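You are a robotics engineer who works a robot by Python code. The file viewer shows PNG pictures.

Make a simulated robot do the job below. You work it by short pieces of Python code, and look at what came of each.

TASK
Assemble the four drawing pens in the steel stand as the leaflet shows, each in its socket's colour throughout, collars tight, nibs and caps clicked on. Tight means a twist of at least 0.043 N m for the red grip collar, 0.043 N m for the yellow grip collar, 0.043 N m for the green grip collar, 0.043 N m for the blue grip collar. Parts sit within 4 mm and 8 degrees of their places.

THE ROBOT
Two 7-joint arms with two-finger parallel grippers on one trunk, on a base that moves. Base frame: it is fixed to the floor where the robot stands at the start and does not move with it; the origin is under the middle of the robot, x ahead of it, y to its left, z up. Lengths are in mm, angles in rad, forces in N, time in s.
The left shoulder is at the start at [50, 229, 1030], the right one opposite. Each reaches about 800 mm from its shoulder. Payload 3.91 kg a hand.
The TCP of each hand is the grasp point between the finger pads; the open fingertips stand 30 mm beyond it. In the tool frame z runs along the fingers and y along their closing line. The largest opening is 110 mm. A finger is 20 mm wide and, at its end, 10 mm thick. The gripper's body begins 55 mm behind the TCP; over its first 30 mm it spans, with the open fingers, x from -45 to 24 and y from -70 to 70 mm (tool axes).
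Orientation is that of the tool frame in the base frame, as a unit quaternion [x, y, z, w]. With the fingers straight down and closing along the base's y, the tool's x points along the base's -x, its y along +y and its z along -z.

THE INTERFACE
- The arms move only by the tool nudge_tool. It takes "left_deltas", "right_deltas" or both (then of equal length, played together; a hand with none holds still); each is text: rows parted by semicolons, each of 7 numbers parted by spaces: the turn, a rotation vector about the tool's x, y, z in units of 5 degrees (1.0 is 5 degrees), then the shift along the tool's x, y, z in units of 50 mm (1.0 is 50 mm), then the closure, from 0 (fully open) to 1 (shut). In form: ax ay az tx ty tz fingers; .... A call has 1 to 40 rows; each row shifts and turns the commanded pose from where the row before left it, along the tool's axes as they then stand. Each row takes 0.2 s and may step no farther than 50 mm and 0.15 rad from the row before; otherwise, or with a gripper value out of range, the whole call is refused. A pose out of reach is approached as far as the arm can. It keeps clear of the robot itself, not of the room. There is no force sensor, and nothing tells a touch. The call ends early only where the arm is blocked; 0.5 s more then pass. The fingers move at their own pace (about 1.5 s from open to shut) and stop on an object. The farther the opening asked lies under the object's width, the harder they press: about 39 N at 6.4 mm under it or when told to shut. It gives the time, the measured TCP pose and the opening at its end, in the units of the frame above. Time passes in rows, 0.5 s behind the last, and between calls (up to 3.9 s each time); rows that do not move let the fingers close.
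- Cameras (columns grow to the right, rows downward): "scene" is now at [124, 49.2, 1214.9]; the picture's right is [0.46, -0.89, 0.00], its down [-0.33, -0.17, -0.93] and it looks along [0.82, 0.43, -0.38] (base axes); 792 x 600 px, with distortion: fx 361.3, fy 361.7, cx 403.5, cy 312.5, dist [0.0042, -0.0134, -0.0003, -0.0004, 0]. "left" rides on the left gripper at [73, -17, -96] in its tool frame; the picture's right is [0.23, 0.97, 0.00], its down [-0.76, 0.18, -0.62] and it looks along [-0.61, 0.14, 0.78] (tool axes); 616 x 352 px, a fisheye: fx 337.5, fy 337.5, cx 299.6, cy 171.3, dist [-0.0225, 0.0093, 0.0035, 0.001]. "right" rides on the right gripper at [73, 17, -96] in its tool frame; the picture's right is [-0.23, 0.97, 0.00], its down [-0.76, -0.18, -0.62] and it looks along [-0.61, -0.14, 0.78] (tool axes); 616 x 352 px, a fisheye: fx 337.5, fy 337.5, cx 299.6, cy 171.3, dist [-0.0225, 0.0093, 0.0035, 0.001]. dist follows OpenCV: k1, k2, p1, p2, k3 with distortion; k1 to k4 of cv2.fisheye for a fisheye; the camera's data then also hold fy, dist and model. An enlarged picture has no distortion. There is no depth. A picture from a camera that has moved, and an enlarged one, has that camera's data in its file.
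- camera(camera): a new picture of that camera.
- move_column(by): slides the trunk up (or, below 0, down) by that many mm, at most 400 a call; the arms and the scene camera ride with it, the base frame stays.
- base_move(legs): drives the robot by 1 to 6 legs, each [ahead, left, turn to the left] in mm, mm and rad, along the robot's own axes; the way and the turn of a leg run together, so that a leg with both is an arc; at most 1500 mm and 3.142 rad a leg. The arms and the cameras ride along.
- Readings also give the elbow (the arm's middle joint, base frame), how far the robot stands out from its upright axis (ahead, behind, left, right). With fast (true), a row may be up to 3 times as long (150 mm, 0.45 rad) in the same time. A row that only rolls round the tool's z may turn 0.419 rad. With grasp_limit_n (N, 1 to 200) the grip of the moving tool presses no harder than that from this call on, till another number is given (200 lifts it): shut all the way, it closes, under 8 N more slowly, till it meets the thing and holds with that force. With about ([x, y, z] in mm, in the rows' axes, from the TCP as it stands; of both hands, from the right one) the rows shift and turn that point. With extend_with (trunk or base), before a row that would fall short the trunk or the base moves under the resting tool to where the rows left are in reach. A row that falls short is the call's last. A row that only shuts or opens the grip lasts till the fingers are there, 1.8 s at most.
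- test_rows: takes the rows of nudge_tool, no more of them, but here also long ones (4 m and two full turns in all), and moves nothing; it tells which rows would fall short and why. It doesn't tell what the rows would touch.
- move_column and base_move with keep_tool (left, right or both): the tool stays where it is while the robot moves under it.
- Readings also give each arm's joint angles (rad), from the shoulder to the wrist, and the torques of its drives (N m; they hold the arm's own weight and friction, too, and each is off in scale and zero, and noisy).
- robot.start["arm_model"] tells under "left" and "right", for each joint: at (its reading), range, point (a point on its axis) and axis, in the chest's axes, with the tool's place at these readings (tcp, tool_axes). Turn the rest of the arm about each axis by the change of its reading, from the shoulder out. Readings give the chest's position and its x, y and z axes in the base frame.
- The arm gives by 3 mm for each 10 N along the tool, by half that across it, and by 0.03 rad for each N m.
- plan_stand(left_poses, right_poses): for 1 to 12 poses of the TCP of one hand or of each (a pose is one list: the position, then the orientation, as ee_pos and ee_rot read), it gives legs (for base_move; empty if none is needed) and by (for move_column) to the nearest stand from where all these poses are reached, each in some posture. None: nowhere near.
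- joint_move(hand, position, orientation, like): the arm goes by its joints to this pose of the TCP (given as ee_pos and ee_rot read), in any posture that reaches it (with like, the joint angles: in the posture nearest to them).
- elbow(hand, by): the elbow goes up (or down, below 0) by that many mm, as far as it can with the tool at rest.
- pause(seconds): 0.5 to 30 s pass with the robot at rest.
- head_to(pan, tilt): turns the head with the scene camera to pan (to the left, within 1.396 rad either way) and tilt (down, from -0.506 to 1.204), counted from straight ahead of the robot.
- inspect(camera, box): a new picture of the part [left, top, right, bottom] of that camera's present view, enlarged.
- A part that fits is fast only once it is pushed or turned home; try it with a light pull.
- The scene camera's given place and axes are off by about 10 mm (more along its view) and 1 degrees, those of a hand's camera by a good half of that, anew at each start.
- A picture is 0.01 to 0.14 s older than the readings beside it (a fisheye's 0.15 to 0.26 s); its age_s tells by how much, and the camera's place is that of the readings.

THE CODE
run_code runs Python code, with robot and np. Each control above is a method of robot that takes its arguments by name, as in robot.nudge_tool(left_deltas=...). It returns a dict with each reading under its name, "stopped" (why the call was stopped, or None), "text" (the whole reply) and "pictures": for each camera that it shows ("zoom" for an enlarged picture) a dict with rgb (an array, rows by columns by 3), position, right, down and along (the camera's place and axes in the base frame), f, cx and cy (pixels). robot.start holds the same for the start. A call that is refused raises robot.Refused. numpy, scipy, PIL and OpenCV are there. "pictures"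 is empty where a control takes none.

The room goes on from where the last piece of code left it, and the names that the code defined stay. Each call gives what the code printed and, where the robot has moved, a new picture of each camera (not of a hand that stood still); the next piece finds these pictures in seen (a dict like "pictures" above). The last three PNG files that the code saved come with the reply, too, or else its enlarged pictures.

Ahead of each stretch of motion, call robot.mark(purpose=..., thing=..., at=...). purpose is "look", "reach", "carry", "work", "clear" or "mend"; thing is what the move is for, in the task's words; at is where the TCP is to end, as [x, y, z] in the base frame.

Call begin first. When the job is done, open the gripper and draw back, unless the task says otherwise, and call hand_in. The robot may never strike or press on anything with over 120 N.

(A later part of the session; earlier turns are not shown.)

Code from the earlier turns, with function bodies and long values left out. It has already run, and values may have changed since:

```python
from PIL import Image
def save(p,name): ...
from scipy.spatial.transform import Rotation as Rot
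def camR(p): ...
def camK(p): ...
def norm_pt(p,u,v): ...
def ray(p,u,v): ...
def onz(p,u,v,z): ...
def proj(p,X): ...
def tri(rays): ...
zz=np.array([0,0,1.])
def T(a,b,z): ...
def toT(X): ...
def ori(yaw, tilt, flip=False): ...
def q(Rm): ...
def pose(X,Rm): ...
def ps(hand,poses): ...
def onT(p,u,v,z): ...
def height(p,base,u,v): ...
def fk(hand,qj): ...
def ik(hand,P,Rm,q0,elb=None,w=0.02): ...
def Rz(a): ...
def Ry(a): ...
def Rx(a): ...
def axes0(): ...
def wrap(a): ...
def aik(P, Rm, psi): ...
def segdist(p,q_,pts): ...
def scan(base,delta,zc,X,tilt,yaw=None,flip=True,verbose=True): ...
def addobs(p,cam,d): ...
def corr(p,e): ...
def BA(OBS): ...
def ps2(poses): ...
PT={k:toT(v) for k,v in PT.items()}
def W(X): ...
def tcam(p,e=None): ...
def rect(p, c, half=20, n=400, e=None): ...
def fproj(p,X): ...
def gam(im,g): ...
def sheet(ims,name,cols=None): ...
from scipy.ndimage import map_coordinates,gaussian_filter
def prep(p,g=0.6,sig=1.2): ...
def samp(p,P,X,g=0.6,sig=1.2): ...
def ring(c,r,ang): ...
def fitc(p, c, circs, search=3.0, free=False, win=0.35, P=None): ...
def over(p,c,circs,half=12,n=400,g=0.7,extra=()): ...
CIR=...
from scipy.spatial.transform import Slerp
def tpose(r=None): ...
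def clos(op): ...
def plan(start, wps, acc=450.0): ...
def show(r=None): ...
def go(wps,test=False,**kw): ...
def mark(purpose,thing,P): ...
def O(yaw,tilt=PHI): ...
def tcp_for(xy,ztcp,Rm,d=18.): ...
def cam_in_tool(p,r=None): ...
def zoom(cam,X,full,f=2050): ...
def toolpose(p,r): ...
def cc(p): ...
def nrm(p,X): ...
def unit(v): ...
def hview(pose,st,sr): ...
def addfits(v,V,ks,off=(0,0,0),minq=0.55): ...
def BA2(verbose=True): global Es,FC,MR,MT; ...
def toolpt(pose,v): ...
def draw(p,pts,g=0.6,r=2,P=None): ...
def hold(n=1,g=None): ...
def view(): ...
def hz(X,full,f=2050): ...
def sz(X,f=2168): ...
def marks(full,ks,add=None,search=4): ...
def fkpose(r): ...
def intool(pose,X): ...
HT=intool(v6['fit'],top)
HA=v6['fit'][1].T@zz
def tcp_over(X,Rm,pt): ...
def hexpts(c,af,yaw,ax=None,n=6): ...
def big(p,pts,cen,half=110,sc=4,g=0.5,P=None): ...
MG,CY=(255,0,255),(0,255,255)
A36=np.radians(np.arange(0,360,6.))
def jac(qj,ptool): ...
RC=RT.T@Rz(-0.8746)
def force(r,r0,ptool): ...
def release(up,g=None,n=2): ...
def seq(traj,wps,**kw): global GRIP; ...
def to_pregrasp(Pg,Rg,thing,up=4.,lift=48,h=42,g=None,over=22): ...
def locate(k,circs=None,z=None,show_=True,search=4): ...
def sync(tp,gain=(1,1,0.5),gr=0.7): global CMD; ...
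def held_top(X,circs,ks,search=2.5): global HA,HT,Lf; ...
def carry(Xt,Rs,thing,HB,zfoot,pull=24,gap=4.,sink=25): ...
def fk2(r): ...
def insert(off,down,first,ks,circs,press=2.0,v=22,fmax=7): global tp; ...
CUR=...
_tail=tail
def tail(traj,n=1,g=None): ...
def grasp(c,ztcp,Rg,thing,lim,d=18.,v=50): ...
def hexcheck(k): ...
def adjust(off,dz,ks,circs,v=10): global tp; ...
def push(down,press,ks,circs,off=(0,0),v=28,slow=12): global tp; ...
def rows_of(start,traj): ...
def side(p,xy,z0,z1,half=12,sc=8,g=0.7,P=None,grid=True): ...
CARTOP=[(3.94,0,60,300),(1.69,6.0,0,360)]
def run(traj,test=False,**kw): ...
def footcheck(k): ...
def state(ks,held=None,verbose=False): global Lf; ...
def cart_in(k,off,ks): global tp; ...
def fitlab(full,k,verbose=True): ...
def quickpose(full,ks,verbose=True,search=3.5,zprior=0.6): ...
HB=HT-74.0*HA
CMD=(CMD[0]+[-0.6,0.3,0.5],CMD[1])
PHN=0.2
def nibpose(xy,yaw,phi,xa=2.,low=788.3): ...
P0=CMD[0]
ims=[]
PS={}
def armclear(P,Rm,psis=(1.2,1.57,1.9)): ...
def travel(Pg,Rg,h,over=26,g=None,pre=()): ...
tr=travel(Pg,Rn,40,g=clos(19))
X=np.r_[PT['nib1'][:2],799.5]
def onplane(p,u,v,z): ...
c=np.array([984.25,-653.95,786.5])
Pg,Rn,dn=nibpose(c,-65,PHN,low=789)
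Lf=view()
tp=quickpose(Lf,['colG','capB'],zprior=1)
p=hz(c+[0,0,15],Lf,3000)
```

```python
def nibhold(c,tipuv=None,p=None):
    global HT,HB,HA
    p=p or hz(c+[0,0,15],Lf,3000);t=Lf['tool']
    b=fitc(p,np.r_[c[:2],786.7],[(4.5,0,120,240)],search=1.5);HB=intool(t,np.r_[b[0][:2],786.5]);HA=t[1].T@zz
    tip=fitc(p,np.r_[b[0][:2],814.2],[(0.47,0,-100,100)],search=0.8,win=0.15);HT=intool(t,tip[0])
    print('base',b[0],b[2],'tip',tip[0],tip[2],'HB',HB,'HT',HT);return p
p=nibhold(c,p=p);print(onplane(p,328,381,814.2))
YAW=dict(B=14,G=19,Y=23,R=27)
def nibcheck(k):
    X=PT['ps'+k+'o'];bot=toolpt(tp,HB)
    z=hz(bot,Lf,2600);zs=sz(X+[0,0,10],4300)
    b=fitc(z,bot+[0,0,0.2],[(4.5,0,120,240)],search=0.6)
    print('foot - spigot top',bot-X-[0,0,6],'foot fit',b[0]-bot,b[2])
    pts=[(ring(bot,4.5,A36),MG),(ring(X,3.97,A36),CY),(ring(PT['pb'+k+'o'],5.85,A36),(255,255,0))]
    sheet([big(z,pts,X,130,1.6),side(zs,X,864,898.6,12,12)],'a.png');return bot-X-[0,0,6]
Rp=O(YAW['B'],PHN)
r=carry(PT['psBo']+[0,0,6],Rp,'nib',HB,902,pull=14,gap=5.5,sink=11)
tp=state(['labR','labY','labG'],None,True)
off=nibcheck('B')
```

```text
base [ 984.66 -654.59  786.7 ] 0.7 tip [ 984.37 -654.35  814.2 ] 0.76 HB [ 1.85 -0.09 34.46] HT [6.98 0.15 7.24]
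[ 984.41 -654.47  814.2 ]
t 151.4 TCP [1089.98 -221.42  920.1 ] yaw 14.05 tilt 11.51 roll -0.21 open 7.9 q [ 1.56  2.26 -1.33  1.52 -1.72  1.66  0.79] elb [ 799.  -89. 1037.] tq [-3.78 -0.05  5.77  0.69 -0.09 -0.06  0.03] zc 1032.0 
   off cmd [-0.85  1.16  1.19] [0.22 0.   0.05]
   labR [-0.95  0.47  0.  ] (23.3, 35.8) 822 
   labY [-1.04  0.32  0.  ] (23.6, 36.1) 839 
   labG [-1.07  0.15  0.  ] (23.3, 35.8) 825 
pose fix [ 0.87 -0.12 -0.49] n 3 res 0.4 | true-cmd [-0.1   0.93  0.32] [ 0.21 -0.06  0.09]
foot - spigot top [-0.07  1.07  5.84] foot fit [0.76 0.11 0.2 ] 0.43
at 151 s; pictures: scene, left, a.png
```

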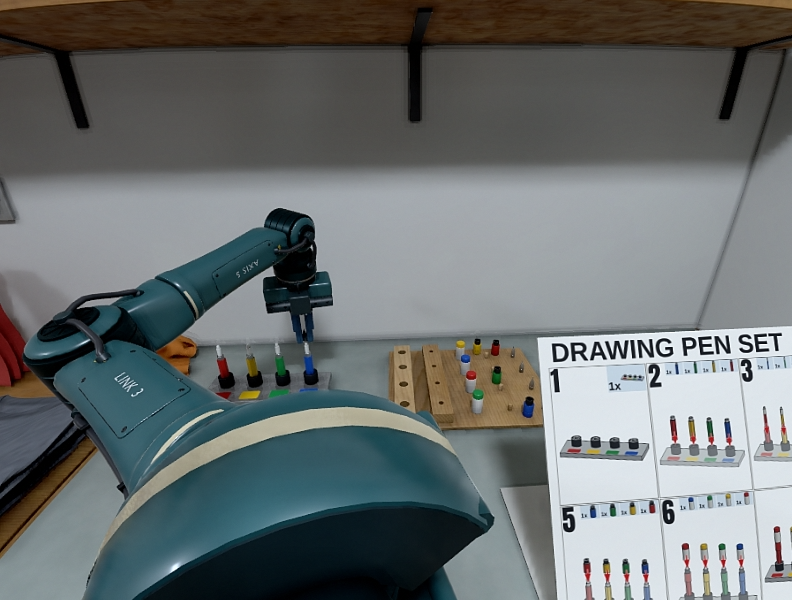

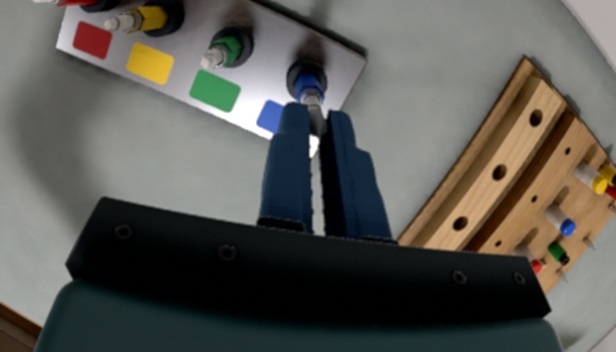

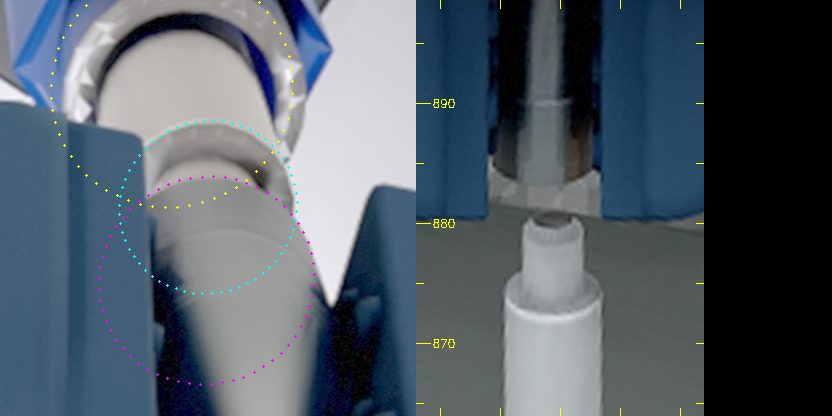

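```python
adjust((-0.05,0.6),4,['labR','labY','labG'],None)
off=nibcheck('B')
```

```text
t 152.5 TCP [1090.36 -222.26  916.8 ] yaw 14.05 tilt 11.51 roll -0.21 open 7.9 q [ 1.56  2.26 -1.35  1.53 -1.73  1.65  0.8 ] elb [ 797.  -90. 1036.] tq [-3.42 -0.32  5.55  0.06 -0.1  -0.15  0.02] zc 1032.0 
   off cmd [-0.51  0.93  1.89] [0.22 0.   0.05]
pose fix [ 0.42 -0.92 -0.49] n 3 res 0.3 | true-cmd [-0.43  0.11  1.03] [ 0.24 -0.01  0.06]
asked [ 0.05 -0.6  -4.  ] got [-0.28 -1.43 -3.29]
foot - spigot top [-0.38 -0.34  2.54] foot fit [0.04 0.02 0.2 ] 0.53
at 153 s; pictures: scene, left, a.png
```

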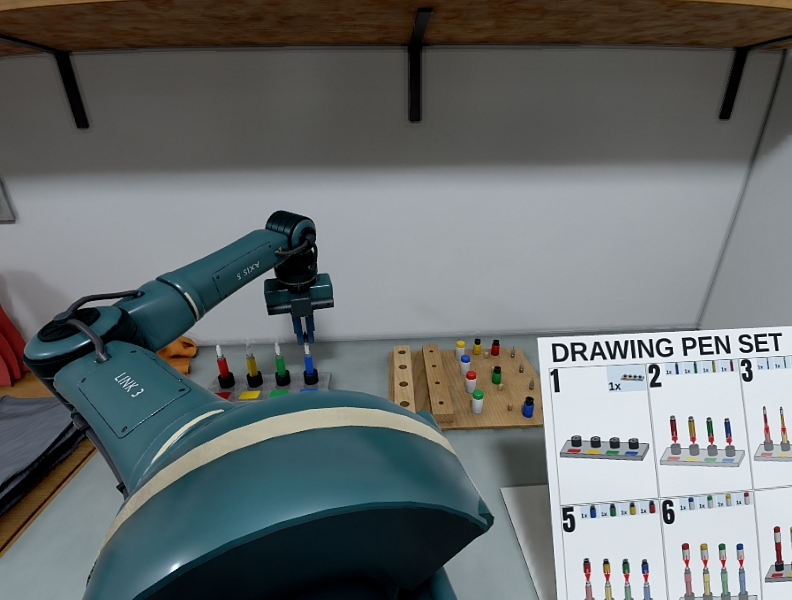

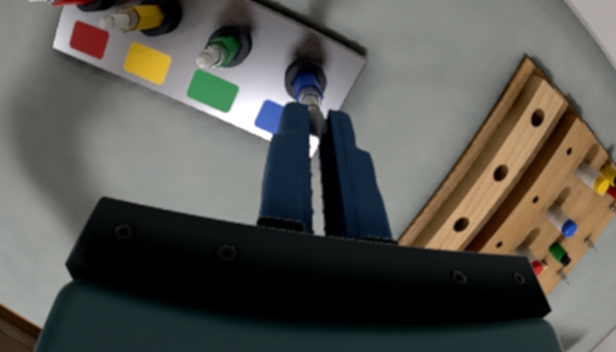

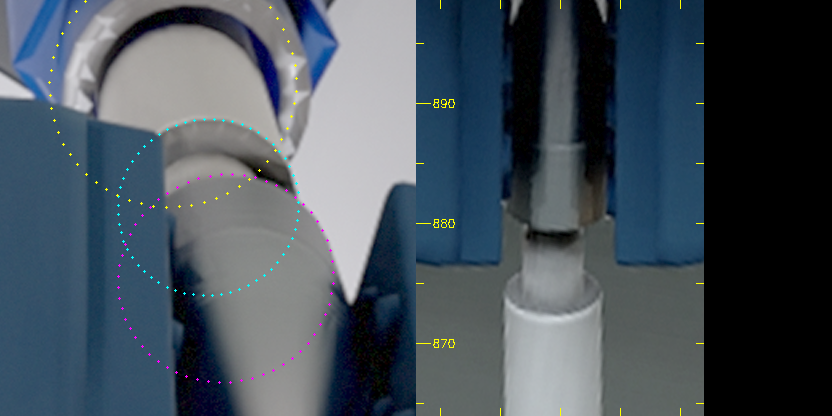

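```python
RF=CUR
def nibstep(d,k,ks,v=12):
    global tp
    run(tail(plan(CMD,[dict(P=CMD[0]+np.array(d,float),v=v)]),1))
    tp=state(ks,None);F=force(CUR,RF,HB);X=PT['ps'+k+'o']
    z=hz(toolpt(tp,HT),Lf,3000);tip=fitc(z,toolpt(tp,HT),[(0.47,0,-100,100)],search=0.6,win=0.15)
    print('F',F,'foot - shoulder',toolpt(tp,HB)-X,'tip slip',intool(tp,tip[0])-HT,tip[2])
    zs=sz(X+[0,0,10],4300);return F,side(zs,X,855,893,12,12)
KS=['labR','labY','labG']
F,im=nibstep((0.15,0.15,-8.5),'B',KS);sheet([im],'a.png')
```

```text
t 154.0 TCP [1090.61 -223.14  909.7 ] yaw 14.06 tilt 11.66 roll -0.28 open 7.9 q [ 1.57  2.26 -1.37  1.53 -1.73  1.63  0.8 ] elb [ 797.  -93. 1037.] tq [-4.09 -0.34  5.02  0.7   0.02 -0.1   0.07] zc 1032.1 
   off cmd [-0.41 -0.11  3.29] [ 0.32 -0.12  0.06]
pose fix [ 0.41 -0.92 -0.57] n 3 res 0.3 | true-cmd [-0.38 -1.15  2.42] [ 0.25 -0.09  0.09]
F [0.32 0.31 1.36] foot - shoulder [-0.13 -1.44  1.44] tip slip [0.01 0.01 0.  ] 0.74
at 154 s; pictures: scene, left, a.png
```

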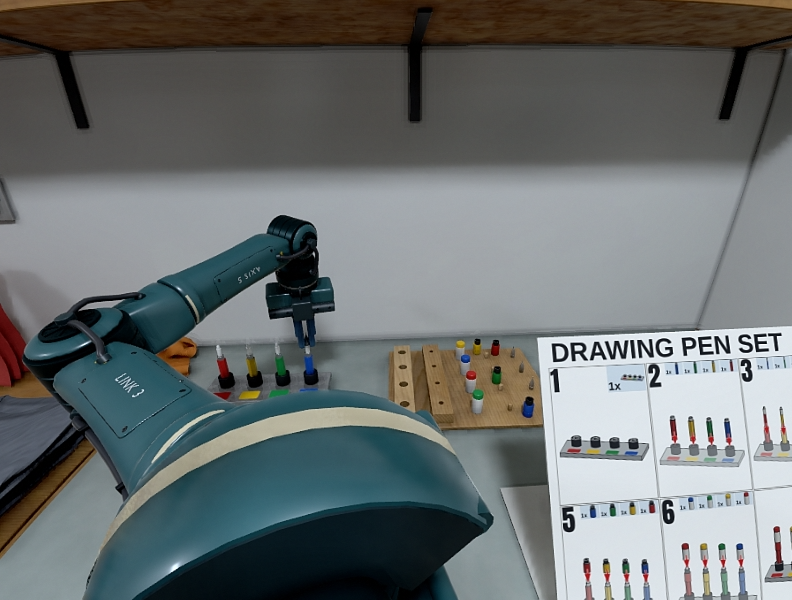

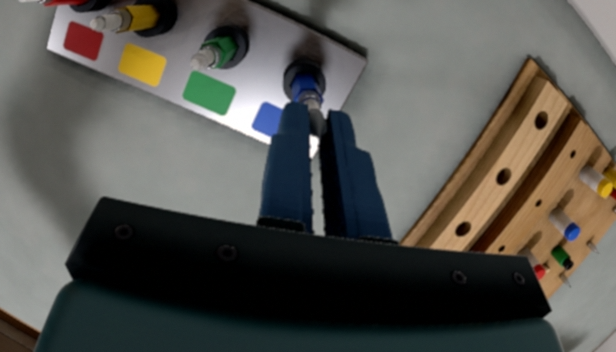

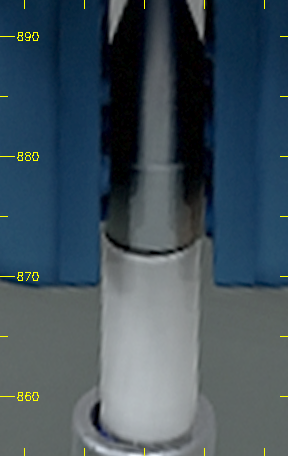

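```python
mark('work','click the nib on',CMD[0]+[0,1,-1])
F,im2=nibstep((0.3,1.0,-5.5),'B',KS,v=10);sheet([im,im2],'a.png')
```

```text
t 155.3 TCP [1089.95 -221.96  906.1 ] yaw 14.08 tilt 11.95 roll -0.06 open 7.9 q [ 1.57  2.27 -1.38  1.53 -1.73  1.62  0.8 ] elb [ 795.  -89. 1036.] tq [-3.79 -1.05  1.48  0.23  0.32  0.19  0.02] zc 1030.9 
   off cmd [-1.37  0.08  5.19] [ 0.17 -0.46  0.08]
pose fix [ 0.55 -0.63  0.78] n 3 res 0.6 | true-cmd [-0.95 -0.96  6.03] [ 0.2  -0.52  0.07]
F [-0.17  0.38 11.9 ] foot - shoulder [-0.15 -0.28 -0.39] tip slip [0.01 0.03 0.  ] 0.72
at 156 s; pictures: scene, a.png
```

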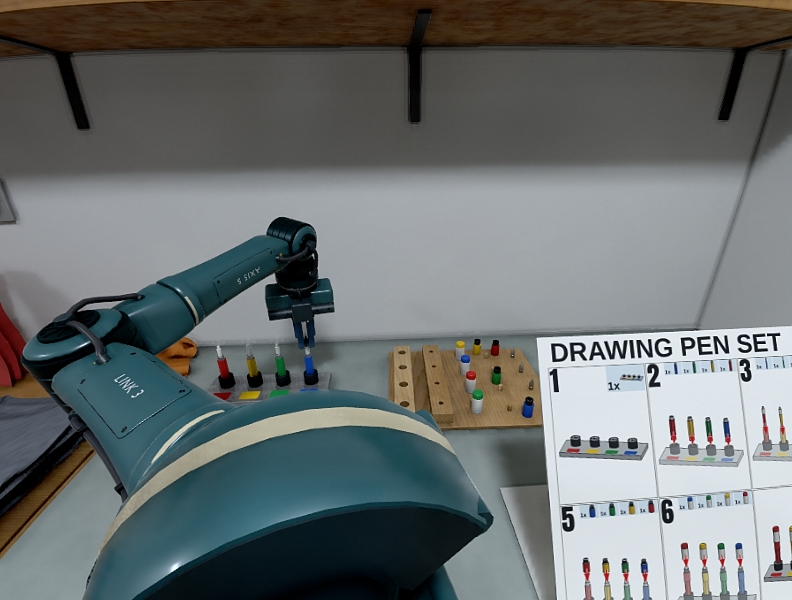

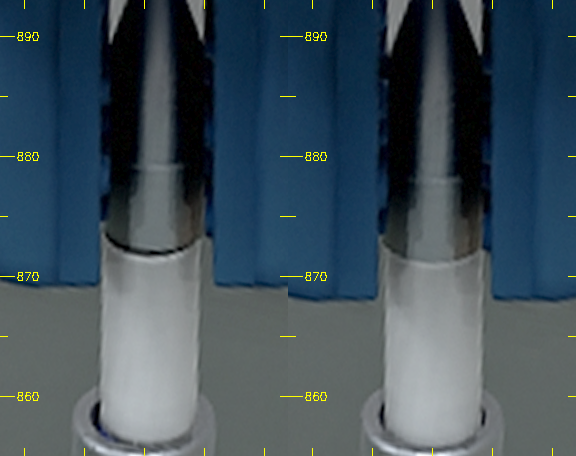

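```python
mark('work','light pull on the nib',CMD[0]+[0,0,8])
F,im3=nibstep((0.2,0.2,8),'B',KS,v=20);sheet([im2,im3],'a.png')
```

```text
t 156.6 TCP [1090.59 -221.04  910.7 ] yaw 14.05 tilt 11.51 roll -0.21 open 7.9 q [ 1.56  2.26 -1.36  1.53 -1.72  1.63  0.8 ] elb [ 795.  -91. 1037.] tq [-3.87 -0.66  5.52  0.2  -0.15 -0.06  0.01] zc 1031.4 
   off cmd [-0.93  0.79  1.79] [0.22 0.   0.05]
pose fix [ 0.49 -0.87 -0.73] n 3 res 0.3 | true-cmd [-0.67  0.19  1.12] [ 0.16 -0.01  0.08]
F [ 0.24 -0.2  -0.08] foot - shoulder [0.03 1.04 2.63] tip slip [0.01 0.03 0.  ] 0.76
at 157 s; pictures: scene, left, a.png
```

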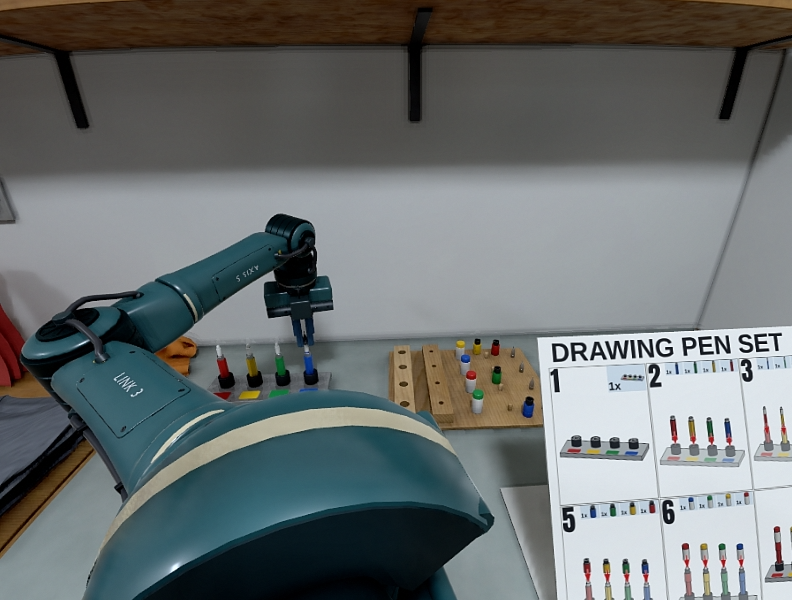

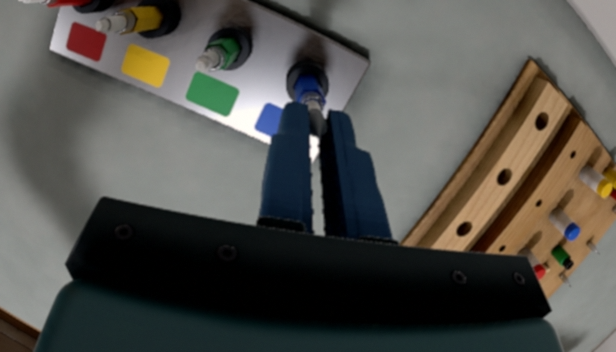

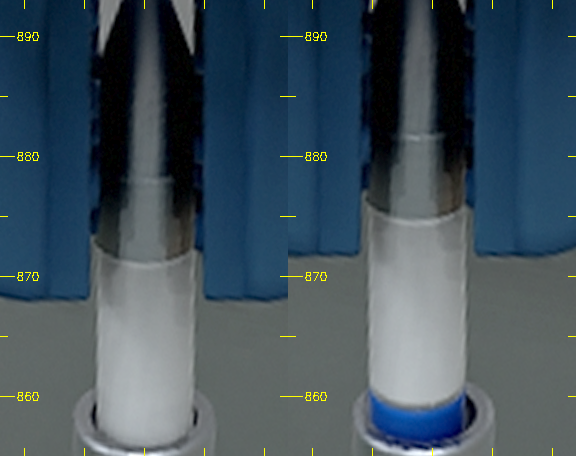

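```python
def set_and_next(down,Pg,Rg,thing,g,h,lift=44,over=26):
    mark('clear','set down, let go and draw back',CMD[0]+[0,0,lift-down])
    tr=plan(CMD,[dict(P=CMD[0]-[0,0,down],v=20)]) if abs(down)>0.2 else hold(1)
    run(_tail(_tail(tr,1),1,g));P0=CMD[0];mark('reach',thing,Pg)
    mid=np.r_[P0[:2]+(Pg[:2]-P0[:2])*np.clip((P0[1]+290)/(P0[1]-Pg[1]),0.15,0.7),P0[2]+lift+4]
    s=np.clip((P0[1]+290)/(P0[1]-Pg[1]),0.15,0.7);Rm=Slerp([0,1],Rot.from_matrix([CMD[1],Rg]))([s]).as_matrix()[0]
    tr=travel(Pg,Rg,h,over,pre=[dict(P=P0+[0,0,lift-16],v=110),dict(P=P0+[0,0,lift+8],blend=18),dict(P=mid,R=Rm,blend=60)])
    t=robot.test_rows(left_deltas=rows_of(CMD,tr))['text']
    if 'every row is in reach' not in t: print(t);return None
    return run(tr)
def nibfind(k,ks):
    global Lf,tp
    Lf=view();tp=quickpose(Lf,ks,False,zprior=0.8);X=np.r_[PT[k][:2],786.7];p=hz(X+[0,0,12],Lf,2600)
    b=fitc(p,X,[(4.5,0,105,255)],search=2.5);tip=fitc(p,np.r_[b[0][:2],814.2],[(0.47,0,-100,100)],search=0.8,win=0.15)
    print('base',b[0],b[2],'tip',tip[0],tip[2],'moved',b[0]-X,'fk-cmd',fk2(CUR)[0]-CMD[0])
    sheet([big(p,[(ring(b[0],4.5,A36),MG),([tip[0]],CY)],X+[0,0,12],130,1.3)],'a.png');return b[0]
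CMD=(CMD[0]+[-0.5,0,0.5],CMD[1])
Pg,Rn,dn=nibpose(PT['nib2'],-45,PHN,low=789);print(armclear(Pg,Rn))
r=set_and_next(3.6,Pg,Rn,'second nib',clos(19),38)
c=nibfind('nib2',['colG','colR','capB'])
```

```text
[(1.2, 179, array([ 2.18,  1.25, -2.48,  1.33, -1.41,  1.13,  0.52])), (1.57, 186, array([ 1.41,  1.34, -1.45,  1.33, -1.7 ,  1.36,  0.52])), (1.9, 186, array([ 0.8 ,  1.23, -0.6 ,  1.33, -1.95,  1.56,  0.47]))]
t 157.5 TCP [1090.95 -219.78  907.3 ] yaw 14.05 tilt 11.62 roll -0.17 open 18.8 q [ 1.56  2.27 -1.38  1.53 -1.72  1.62  0.79] elb [ 796.  -90. 1038.] tq [-3.33 -0.5   5.67  0.43 -0.13 -0.13  0.04] zc 1031.4 
   off cmd [-0.07  2.06  1.49] [ 0.21 -0.11  0.05]
t 161.6 TCP [1039.87 -647.78  858.7 ] yaw -44.85 tilt 11.57 roll 0.16 open 18.8 q [ 1.3   1.34 -1.2   1.34 -1.75  1.49  0.51] elb [ 912. -336. 1016.] tq [ 9.83  2.75  5.7   0.91 -0.06 -0.13  0.  ] zc 1032.6 
   off cmd [1.14 2.97 0.31] [-0.19  0.04  0.15]
   colR [-3.34 -3.09  0.  ] [7.] 0.38 BAD
pose fix [-0.16 -1.58 -0.82] n 2 res 0.6 | true-cmd [ 0.51  1.02 -0.82] [-0.22  0.09  0.17]
base [1044.31 -656.2   786.7 ] 0.89 tip [1045.19 -656.64  814.2 ] 0.54 moved [-0.01  0.15  0.  ] fk-cmd [ 0.38  2.47 -4.35]
at 162 s; pictures: scene, left, a.png
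```

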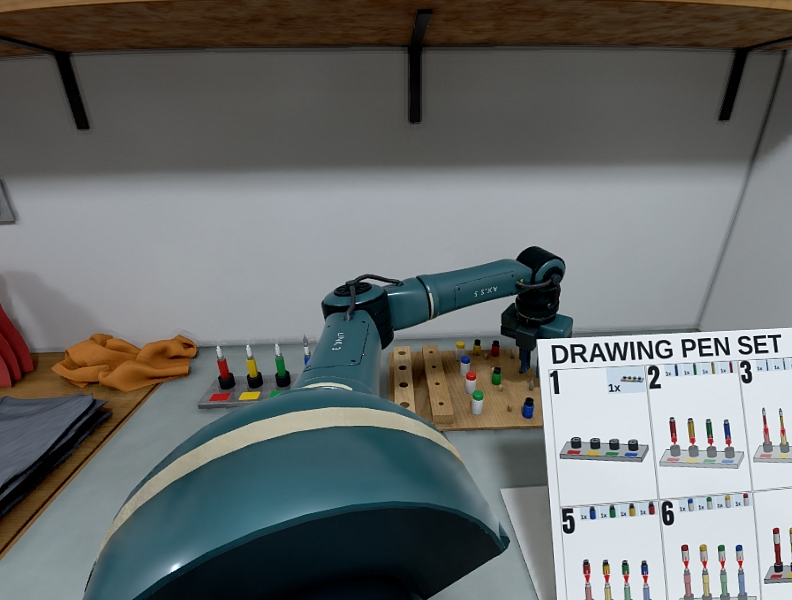

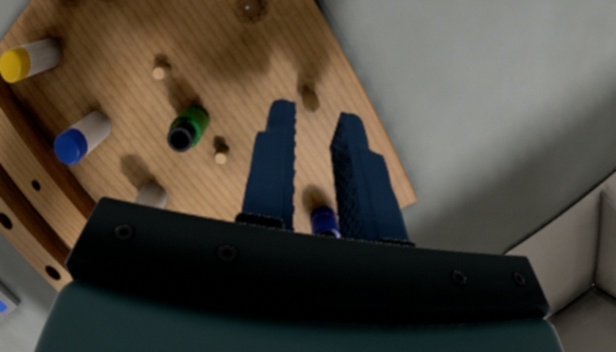

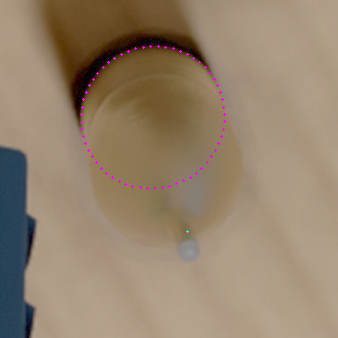

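```python
def nibhold(c):
    global HT,HB,HA
    p=hz(c+[0,0,15],Lf,3000);t=Lf['tool']
    b=fitc(p,np.r_[c[:2],786.7],[(4.5,0,120,240)],search=1.5);HB=intool(t,np.r_[b[0][:2],786.5]);HA=t[1].T@zz
    tip=fitc(p,np.r_[b[0][:2],814.2],[(0.47,0,-100,100)],search=0.45,win=0.15);HT=intool(t,tip[0])
    print('base',b[0],b[2],'tip',tip[0],tip[2],'HB',HB,'HT',HT)
    sheet([big(p,[(ring(b[0],4.5,A36),MG),([tip[0]],CY)],c+[0,0,14],150,1.1)],'b.png');return b[2]
def nib_pick_carry(c,yaw,phi,k,ks_tray,ks):
    global tp,Lf,off
    sync(tp,(0.5,0.5,0.5),0)
    Pg,Rn,dn=nibpose(c,yaw,phi,low=789,xa=2. if phi<0.25 else -1.)
    r=grasp(c,Pg[2],Rn,'nib',35,d=dn,v=45)
    Lf=view();tp=quickpose(Lf,ks_tray,False,zprior=0.8);ql=nibhold(c)
    if not(7<r['left_opening']<9.3 and ql>0.45): print('CHECK GRIP');return False
    carry(PT['ps'+k+'o']+[0,0,6],O(YAW[k],phi),'nib',HB,916,pull=14,gap=5,sink=11)
    tp=state(ks,None,True);off=nibcheck(k);return True
KS=['labR','labY','psY']
nib_pick_carry(c,-45,PHN,'G',['colG','capB'],KS)
```

```text
t 164.4 TCP [1039.13 -649.86  821.8 ] yaw -44.85 tilt 11.57 roll 0.16 open 7.7 q [ 1.23  1.33 -1.22  1.33 -1.75  1.4   0.52] elb [ 910. -336. 1008.] tq [ 9.37  3.2   5.25  0.72 -0.05 -0.13  0.01] zc 1032.6 
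   off cmd [0.42 0.74 1.41] [-0.19  0.04  0.15]
pose fix [ 0.4  -0.27 -0.35] n 2 res 0.4 | true-cmd [0.65 0.41 0.99] [-0.21  0.08  0.11]
base [1044.66 -655.59  786.7 ] 0.63 tip [1044.52 -655.3   814.2 ] 0.9 HB [ 0.43 -0.04 35.69] HT [ 5.68 -0.04  8.49]
t 170.0 TCP [1093.62 -165.86  920.8 ] yaw 19.31 tilt 11.23 roll 0.08 open 7.7 q [ 1.51  2.32 -1.33  1.42 -1.69  1.62  0.73] elb [ 781.  -81. 1049.] tq [-5.14  0.25  5.61  0.23 -0.1  -0.1   0.04] zc 1028.8 
   off cmd [0.03 0.11 0.91] [-0.15  0.19  0.31]
   labR [-0.88 -0.    0.  ] (23.4, 35.7) 825 
   labY [-0.8  -0.02  0.  ] (23.5, 35.8) 831 
   psY [ 1.77 -1.76  0.  ] [4.11 1.64] 0.36 BAD
pose fix [ 0.78  0.02 -0.06] n 2 res 0.3 | true-cmd [0.48 0.04 0.65] [-0.11  0.13  0.25]
foot - spigot top [0.39 0.   5.63] foot fit [0.01 0.   0.2 ] 0.57
at 170 s; pictures: scene, left, b.png, a.png
```

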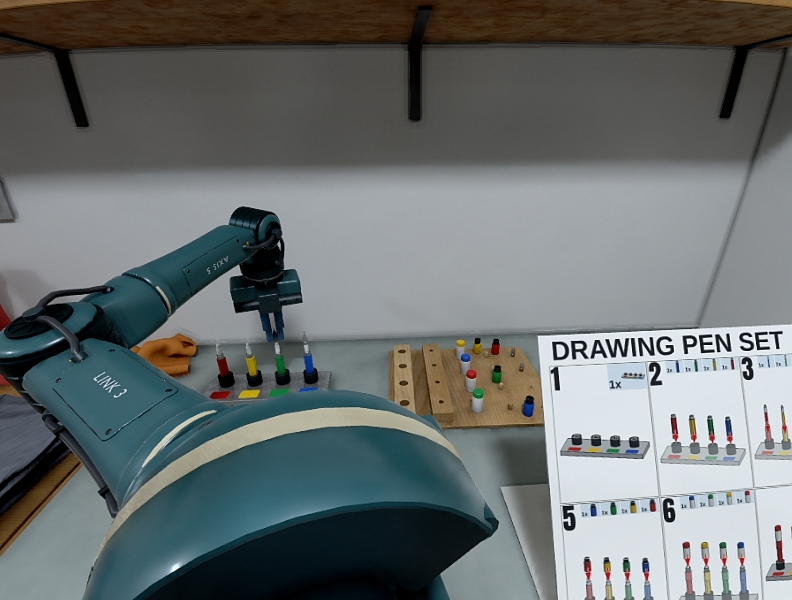

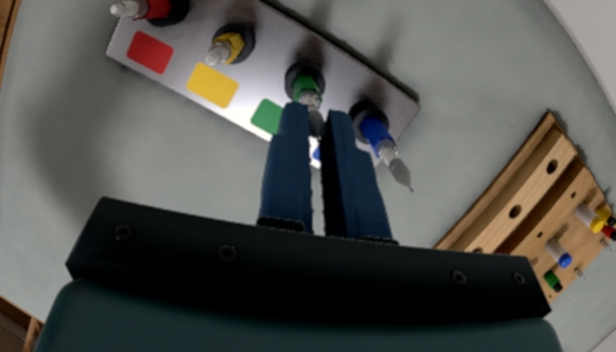

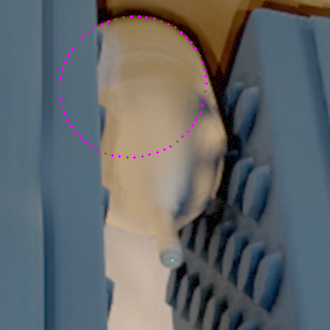

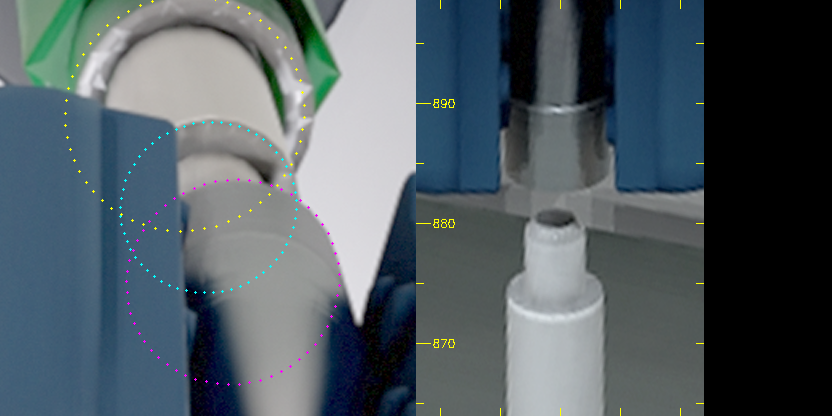

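```python
def nib_on(k,d,ks,press=5.5):
    global RF
    RF=CUR;X=PT['ps'+k+'o'];down=toolpt(tp,HB)[2]-X[2]
    F,im=nibstep((d[0],d[1],-(down-0.5)),k,ks)
    e=toolpt(tp,HB)-X
    if e[2]>3.2 or F[2]>8: print('NOT ON');sheet([im],'a.png');return False
    e=toolpt(tp,HB)-PT['pb'+k+'o'];mark('work','click the nib on',CMD[0]-[0,0,1])
    F,im2=nibstep((-0.5*e[0]+0.3,-0.5*e[1],-(press+max(0,e[2]-15.6-1))),k,ks,v=10)
    lag=tp[0][2]-CMD[0][2];mark('work','light pull on the nib',CMD[0]+[0,0,8])
    F,im3=nibstep((0,0,F[2]/3.0+3.3),k,ks,v=20);sheet([im,im2,im3],'a.png');return True
KS=['labR','labY']
ok=nib_on('G',(-0.2,0.3),KS)
```

```text
t 171.7 TCP [1093.46 -165.02  910.6 ] yaw 19.31 tilt 11.38 roll 0.02 open 7.7 q [ 1.55  2.33 -1.37  1.43 -1.72  1.61  0.73] elb [ 779.  -81. 1040.] tq [-4.65 -0.2   4.78  0.26  0.04 -0.05  0.03] zc 1031.4 
   off cmd [0.07 0.65 1.84] [-0.04  0.07  0.31]
pose fix [ 0.44 -0.9  -0.17] n 2 res 0.2 | true-cmd [ 0.31 -0.22  1.49] [-0.08 -0.01  0.29]
F [-0.11  0.41  2.7 ] foot - shoulder [0.11 0.07 1.36] tip slip [0.02 0.03 0.  ] 0.86
t 173.7 TCP [1092.1  -166.04  910.  ] yaw 19.24 tilt 11.96 roll 0.12 open 7.7 q [ 1.55  2.33 -1.37  1.44 -1.72  1.6   0.74] elb [ 780.  -75. 1041.] tq [-4.67 -0.25  1.2   0.3   0.39  0.32  0.01] zc 1031.6 
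   off cmd [-1.46 -0.32  7.09] [ 0.05 -0.52  0.24]
pose fix [ 0.69 -0.73 -0.25] n 2 res 0.4 | true-cmd [-0.74 -0.68  6.73] [ 0.1  -0.53  0.25]
F [ 0.01  0.48 13.07] foot - shoulder [-0.45 -0.35  0.81] tip slip [0.   0.08 0.  ] 0.86
t 175.0 TCP [1094.48 -166.15  911.4 ] yaw 19.23 tilt 11.36 roll -0.25 open 7.7 q [ 1.54  2.33 -1.36  1.44 -1.72  1.62  0.73] elb [ 778.  -78. 1038.] tq [-5.08  0.15  5.49  0.53 -0.11 -0.16  0.02] zc 1031.3 
   off cmd [ 0.91 -0.42  0.84] [0.2  0.17 0.23]
pose fix [-1.08 -0.45 -0.1 ] n 2 res 0.3 | true-cmd [-0.16 -0.59  0.52] [0.23 0.17 0.18]
F [-0.3   0.13  0.39] foot - shoulder [-0.29 -0.18  2.18] tip slip [0.   0.08 0.  ] 0.88
at 175 s; pictures: scene, left, a.png
```

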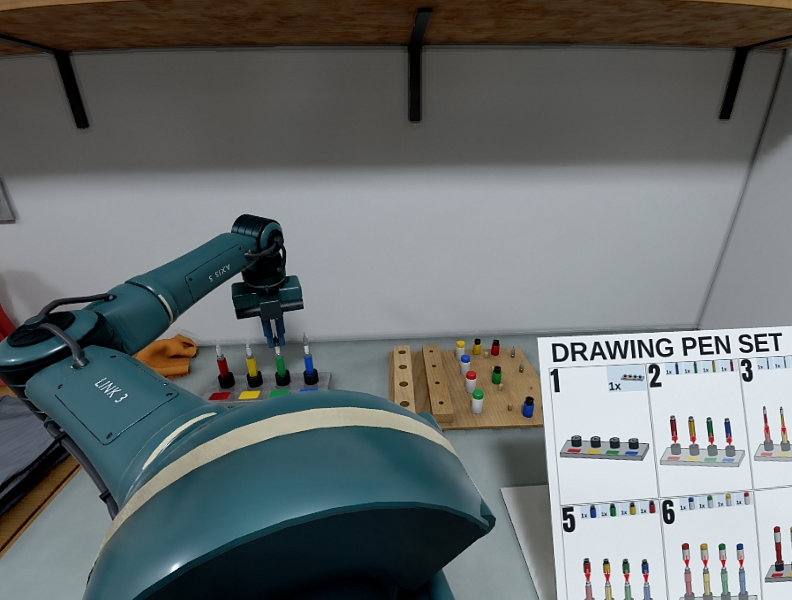

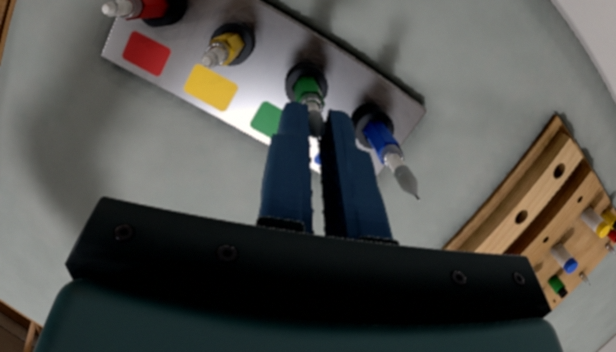

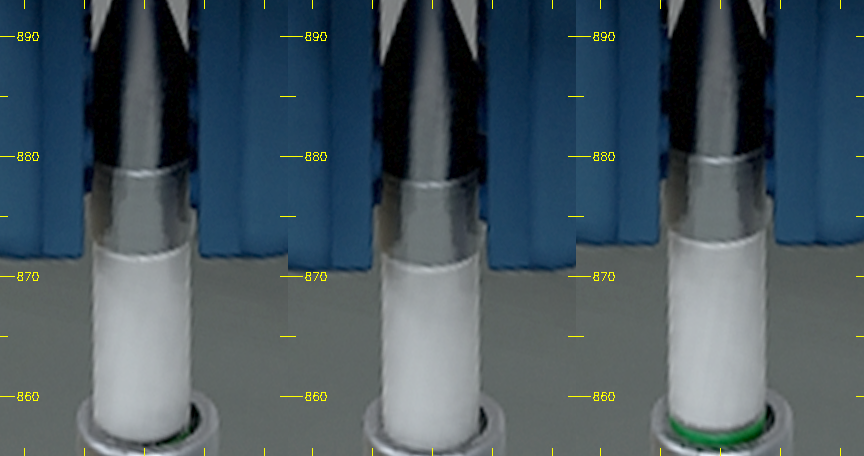

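```python
Pg,Rn,dn=nibpose(PT['nib3'],-33,PHN,low=789);print(armclear(Pg,Rn))
r=set_and_next(2.0,Pg,Rn,'third nib',clos(19),38)
c=nibfind('nib3',['colG','colR','colY','capY'])
```

```text
[(1.2, 160, array([ 1.92,  1.17, -2.25,  1.01, -1.36,  1.18,  0.52])), (1.57, 167, array([ 1.46,  1.22, -1.49,  1.01, -1.69,  1.36,  0.52])), (1.9, 165, array([ 1.07,  1.16, -0.84,  1.01, -1.97,  1.52,  0.48]))]
t 175.9 TCP [1093.52 -165.6   907.3 ] yaw 19.23 tilt 11.36 roll -0.25 open 18.9 q [ 1.55  2.33 -1.37  1.44 -1.72  1.61  0.73] elb [ 780.  -80. 1038.] tq [-4.67 -0.16  5.37  0.45 -0.1  -0.09  0.04] zc 1031.3 
   off cmd [-0.04  0.13 -1.26] [0.2  0.17 0.23]
t 180.4 TCP [1096.37 -651.52  859.4 ] yaw -32.99 tilt 11.62 roll -0.04 open 18.9 q [ 1.35  1.21 -1.17  1.02 -1.84  1.51  0.51] elb [ 910. -377. 1011.] tq [10.77  2.78  4.42  1.18 -0.08 -0.16  0.04] zc 1033.5 
   off cmd [-0.84  1.69  1.01] [-0.06 -0.16  0.01]
   colR [-1.12  1.98  0.  ] [6.67] 0.53 BAD
pose fix [ 1.26 -1.89  0.63] n 3 res 2.6 | true-cmd [ 0.65 -0.29  1.16] [-0.09 -0.05 -0.04]
Traceback (most recent call last):
  File "code76", line 3, in <module>
    c=nibfind('nib3',['colG','colR','colY','capY'])
  File "code73", line 14, in nibfind
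    b=fitc(p,X,[(4.5,0,105,255)],search=2.5);tip=fitc(p,np.r_[b[0][:2],814.2],[(0.47,0,-100,100)],search=0.8,win=0.15)
                                                 ~~~~^^^^^^^^^^^^^^^^^^^^^^^^^^^^^^^^^^^^^^^^^^^^^^^^^^^^^^^^^^^^^^^^^
  File "code23", line 34, in fitc
    E=np.array(E);ii=E[:,0].astype(int)
                     ~^^^^^
IndexError: too many indices for array: array is 1-dimensional, but 2 were indexed
at 180 s; pictures: scene, left, 695_zoom.png, 696_zoom.png, 697_zoom.png
```

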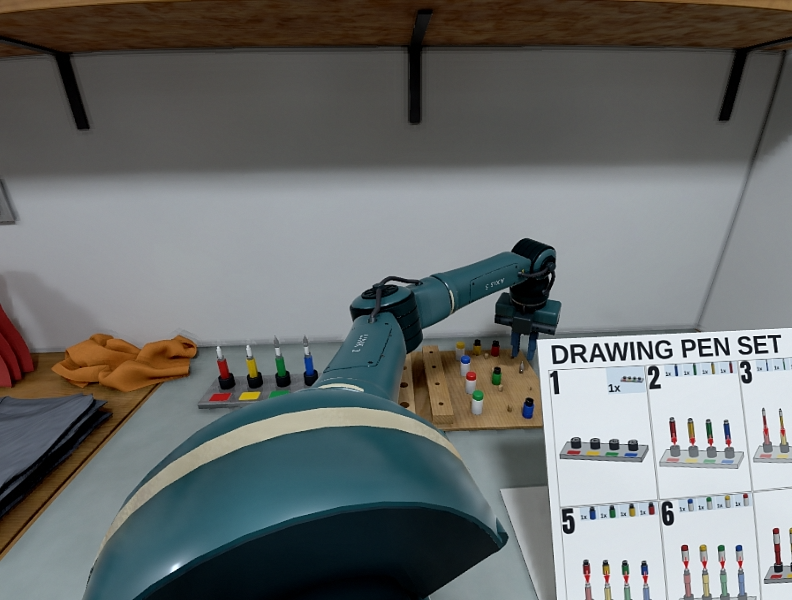

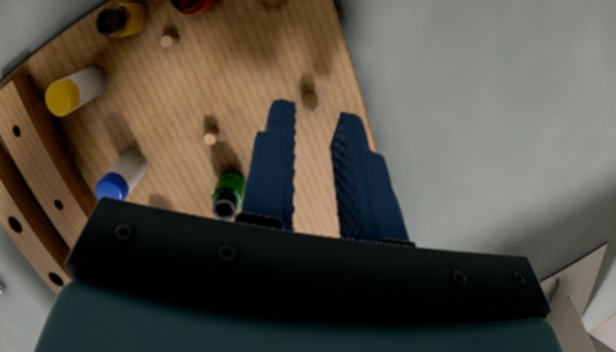

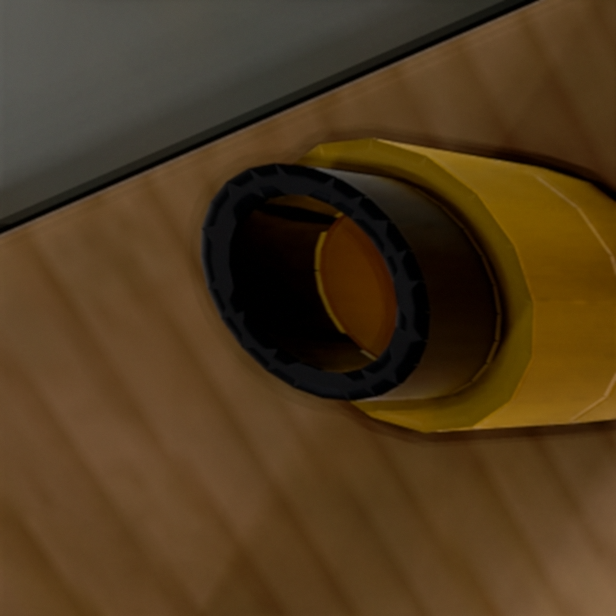

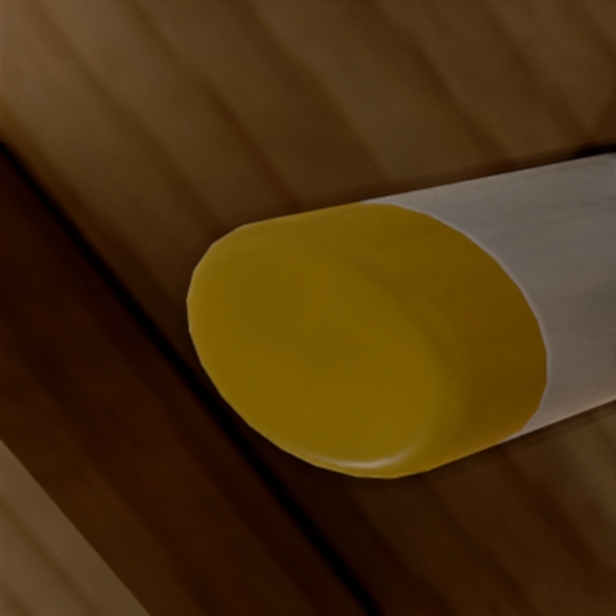

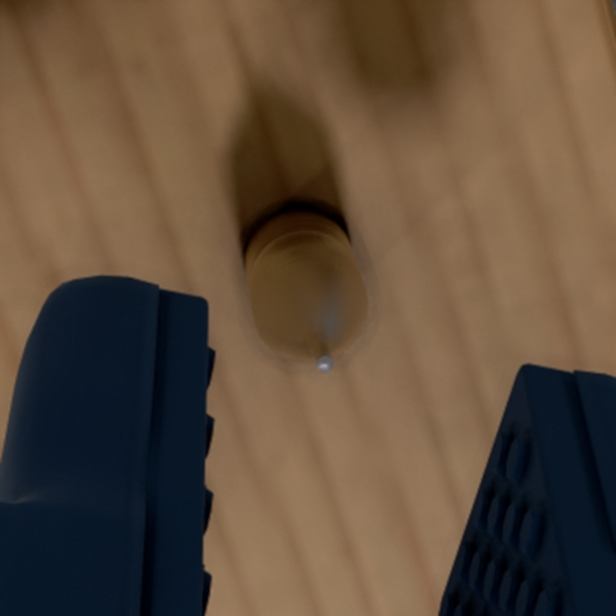

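```python
_fitc=fitc
def fitc(p,c,circs,**kw):
    try: return _fitc(p,c,circs,**kw)
    except IndexError: return np.array(c,float),np.array([k[0] for k in circs],float),0.
def tipblob(p,X,rad=2.0):
    n=80;im=gaussian_filter(rect(p,X,rad,n).astype(float),(4,4,0));s=im[...,2]-0.5*im[...,0]
    i,j=np.unravel_index(s.argmax(),s.shape);return np.array([X[0]-(i-(n-1)/2)*2*rad/n,X[1]-(j-(n-1)/2)*2*rad/n,X[2]])
def nibfind(k,ks):
    global Lf,tp
    Lf=view();tp=quickpose(Lf,ks,False,zprior=0.8);X=np.r_[PT[k][:2],786.7];p=hz(X+[0,0,12],Lf,2600)
    b=fitc(p,X,[(4.5,0,105,255)],search=2.5);tip=tipblob(p,np.r_[b[0][:2],814.2],1.5)
    print('base',b[0],b[2],'tip',tip,'moved',b[0]-X)
    sheet([big(p,[(ring(b[0],4.5,A36),MG),([tip],CY)],X+[0,0,12],130,1.3)],'c.png');return b[0],np.linalg.norm((tip-b[0])[:2])
c,dd=nibfind('nib3',['colG','colY','capY'])
KS=['labR','labY']
if dd<1.2: nib_pick_carry(c,-33,PHN,'Y',['colG','colY','capY'],['labR','labB'])
```

```text
pose fix [ 1.26 -1.88  0.63] n 3 res 2.6 | true-cmd [ 0.66 -0.29  1.16] [-0.09 -0.05 -0.04]
base [1104.51 -658.32  786.7 ] 0.87 tip [1104.41 -658.15  814.2 ] moved [ 0.65 -0.79  0.  ]
t 183.3 TCP [1097.63 -653.09  819.6 ] yaw -32.99 tilt 11.62 roll -0.04 open 7.8 q [ 1.26  1.21 -1.18  1.   -1.81  1.42  0.51] elb [ 909. -375. 1003.] tq [10.57  3.31  4.52  1.15 -0.07 -0.19  0.02] zc 1033.5 
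   off cmd [-0.23  0.91 -0.79] [-0.06 -0.16  0.01]
   colG [ 1.04 -3.29  0.  ] [6.4] 0.13 BAD
pose fix [ 1.45 -1.53 -0.37] n 2 res 3.8 | true-cmd [ 1.36 -0.65 -0.99] [-0.11 -0.12  0.13]
base [1105.06 -658.4   786.7 ] 0.6 tip [1104.64 -658.44  814.2 ] 0.98 HB [ 0.16 -0.04 33.62] HT [5.42 0.24 6.42]
t 189.0 TCP [1094.29 -109.59  918.5 ] yaw 23.19 tilt 11.35 roll -0.11 open 7.8 q [ 1.54  2.36 -1.33  1.31 -1.72  1.63  0.64] elb [ 771.  -71. 1042.] tq [-5.87 -0.89  5.11  0.37 -0.07 -0.15 -0.01] zc 1031.2 
   off cmd [0.09 1.33 0.58] [0.06 0.15 0.19]
   labR [0.25 1.04 0.  ] (23.3, 35.8) 824 
   labB [-6.89  2.84  0.  ] (38.4, 47.8) 1401 BAD
pose fix [-0.24 -1.01  0.  ] n 1 res 0.1 | true-cmd [-0.35 -0.04  0.39] [-0.01  0.09  0.18]
foot - spigot top [-0.41 -0.03  5.38] foot fit [0.07 0.01 0.2 ] 0.53
at 189 s; pictures: scene, left, c.png, b.png, a.png
```

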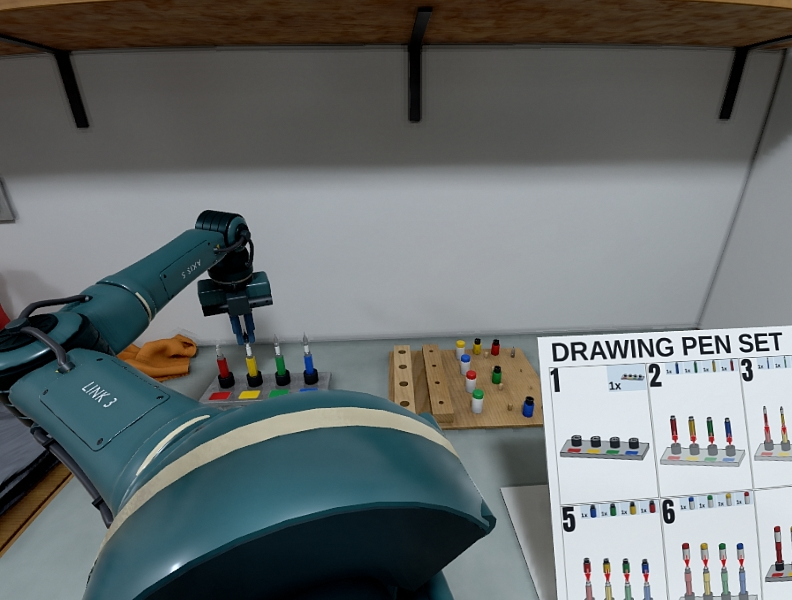

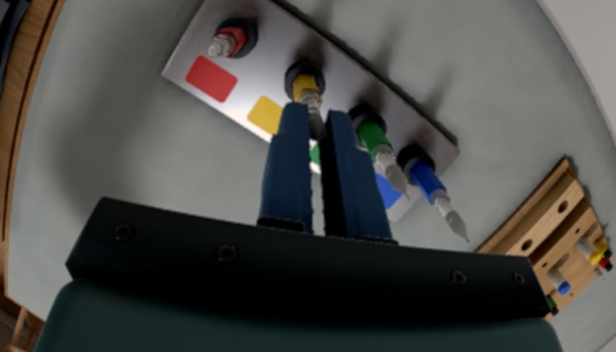

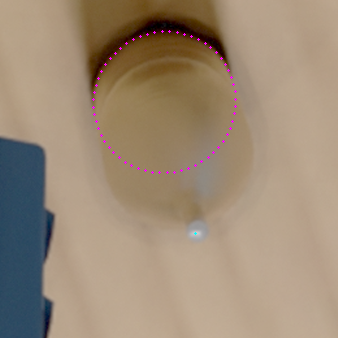

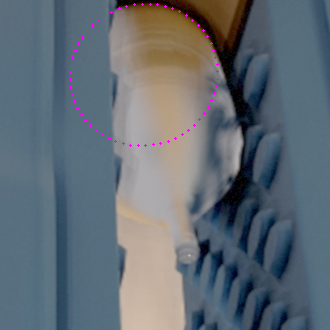

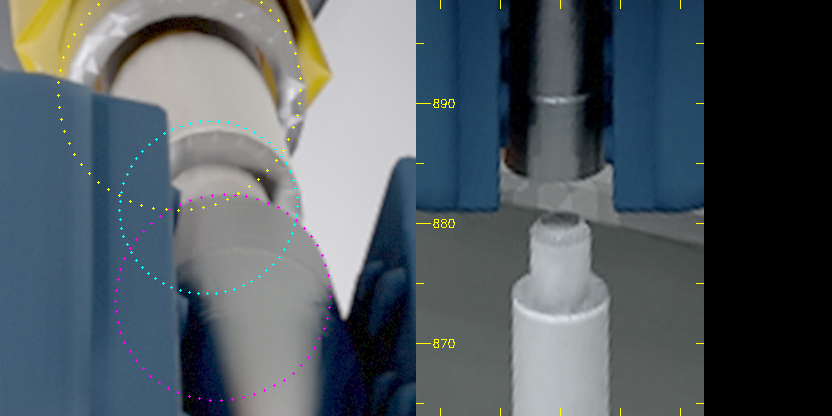

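```python
KS=['labR','psR']
CIR['ps']=[(3.97,0,70,290)]
ok=nib_on('Y',(0.15,-0.1),KS)
```

```text
t 191.6 TCP [1093.16 -109.41  908.3 ] yaw 23.08 tilt 11.30 roll -0.01 open 7.8 q [ 1.55  2.37 -1.37  1.32 -1.73  1.6   0.64] elb [ 770.  -68. 1036.] tq [-6.44 -0.12  5.15  0.48  0.   -0.01  0.07] zc 1031.2 
   off cmd [-1.19  1.61  1.26] [-0.05  0.15  0.08]
   psR [ 3.04 -0.77  0.  ] [3.69] 0.85 BAD
pose fix [-0.3  -1.33  0.  ] n 1 res 0.1 | true-cmd [-1.41  0.11  1.36] [-0.01  0.03  0.14]
F [ 0.98 -0.02 -0.85] foot - shoulder [-1.28  0.02  1.47] tip slip [ 0.02 -0.01  0.  ] 0.82
t 193.1 TCP [1094.27 -109.15  908.1 ] yaw 23.07 tilt 11.62 roll 0.12 open 7.9 q [ 1.55  2.37 -1.37  1.32 -1.73  1.59  0.64] elb [ 768.  -69. 1040.] tq [-5.52 -0.35  2.11  0.23  0.05  0.27 -0.01] zc 1031.5 
   off cmd [-1.29  1.52  7.04] [-0.05 -0.19  0.07]
   psR [ 3.21 -0.9   0.  ] [3.7] 0.8 BAD
pose fix [-0.32 -1.16  0.01] n 1 res 0.1 | true-cmd [-1.78  0.24  6.45] [-0.04 -0.29  0.11]
F [ 0.44 -0.63  8.54] foot - shoulder [-0.25  0.48  0.62] tip slip [-0.61 -0.03 -0.13] 0.6
t 195.1 TCP [1094.31 -110.26  907.8 ] yaw 22.99 tilt 11.35 roll -0.13 open 7.9 q [ 1.58  2.37 -1.37  1.32 -1.75  1.61  0.64] elb [ 769.  -69. 1034.] tq [-6.55 -0.96  5.44  0.33 -0.04 -0.12  0.01] zc 1034.5 
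   off cmd [-1.26  0.4   0.59] [ 0.08  0.15 -0.01]
   psR [ 3.5  -1.74  0.  ] [3.69] 0.85 BAD
pose fix [-0.47 -0.38  0.04] n 1 res 0.1 | true-cmd [-1.91  0.09  0.7 ] [-0.06  0.14  0.03]
F [ 0.43  0.13 -1.39] foot - shoulder [-0.63  0.32  0.97] tip slip [-0.6  -0.03 -0.12] 0.6
at 195 s; pictures: scene, left, a.png
```

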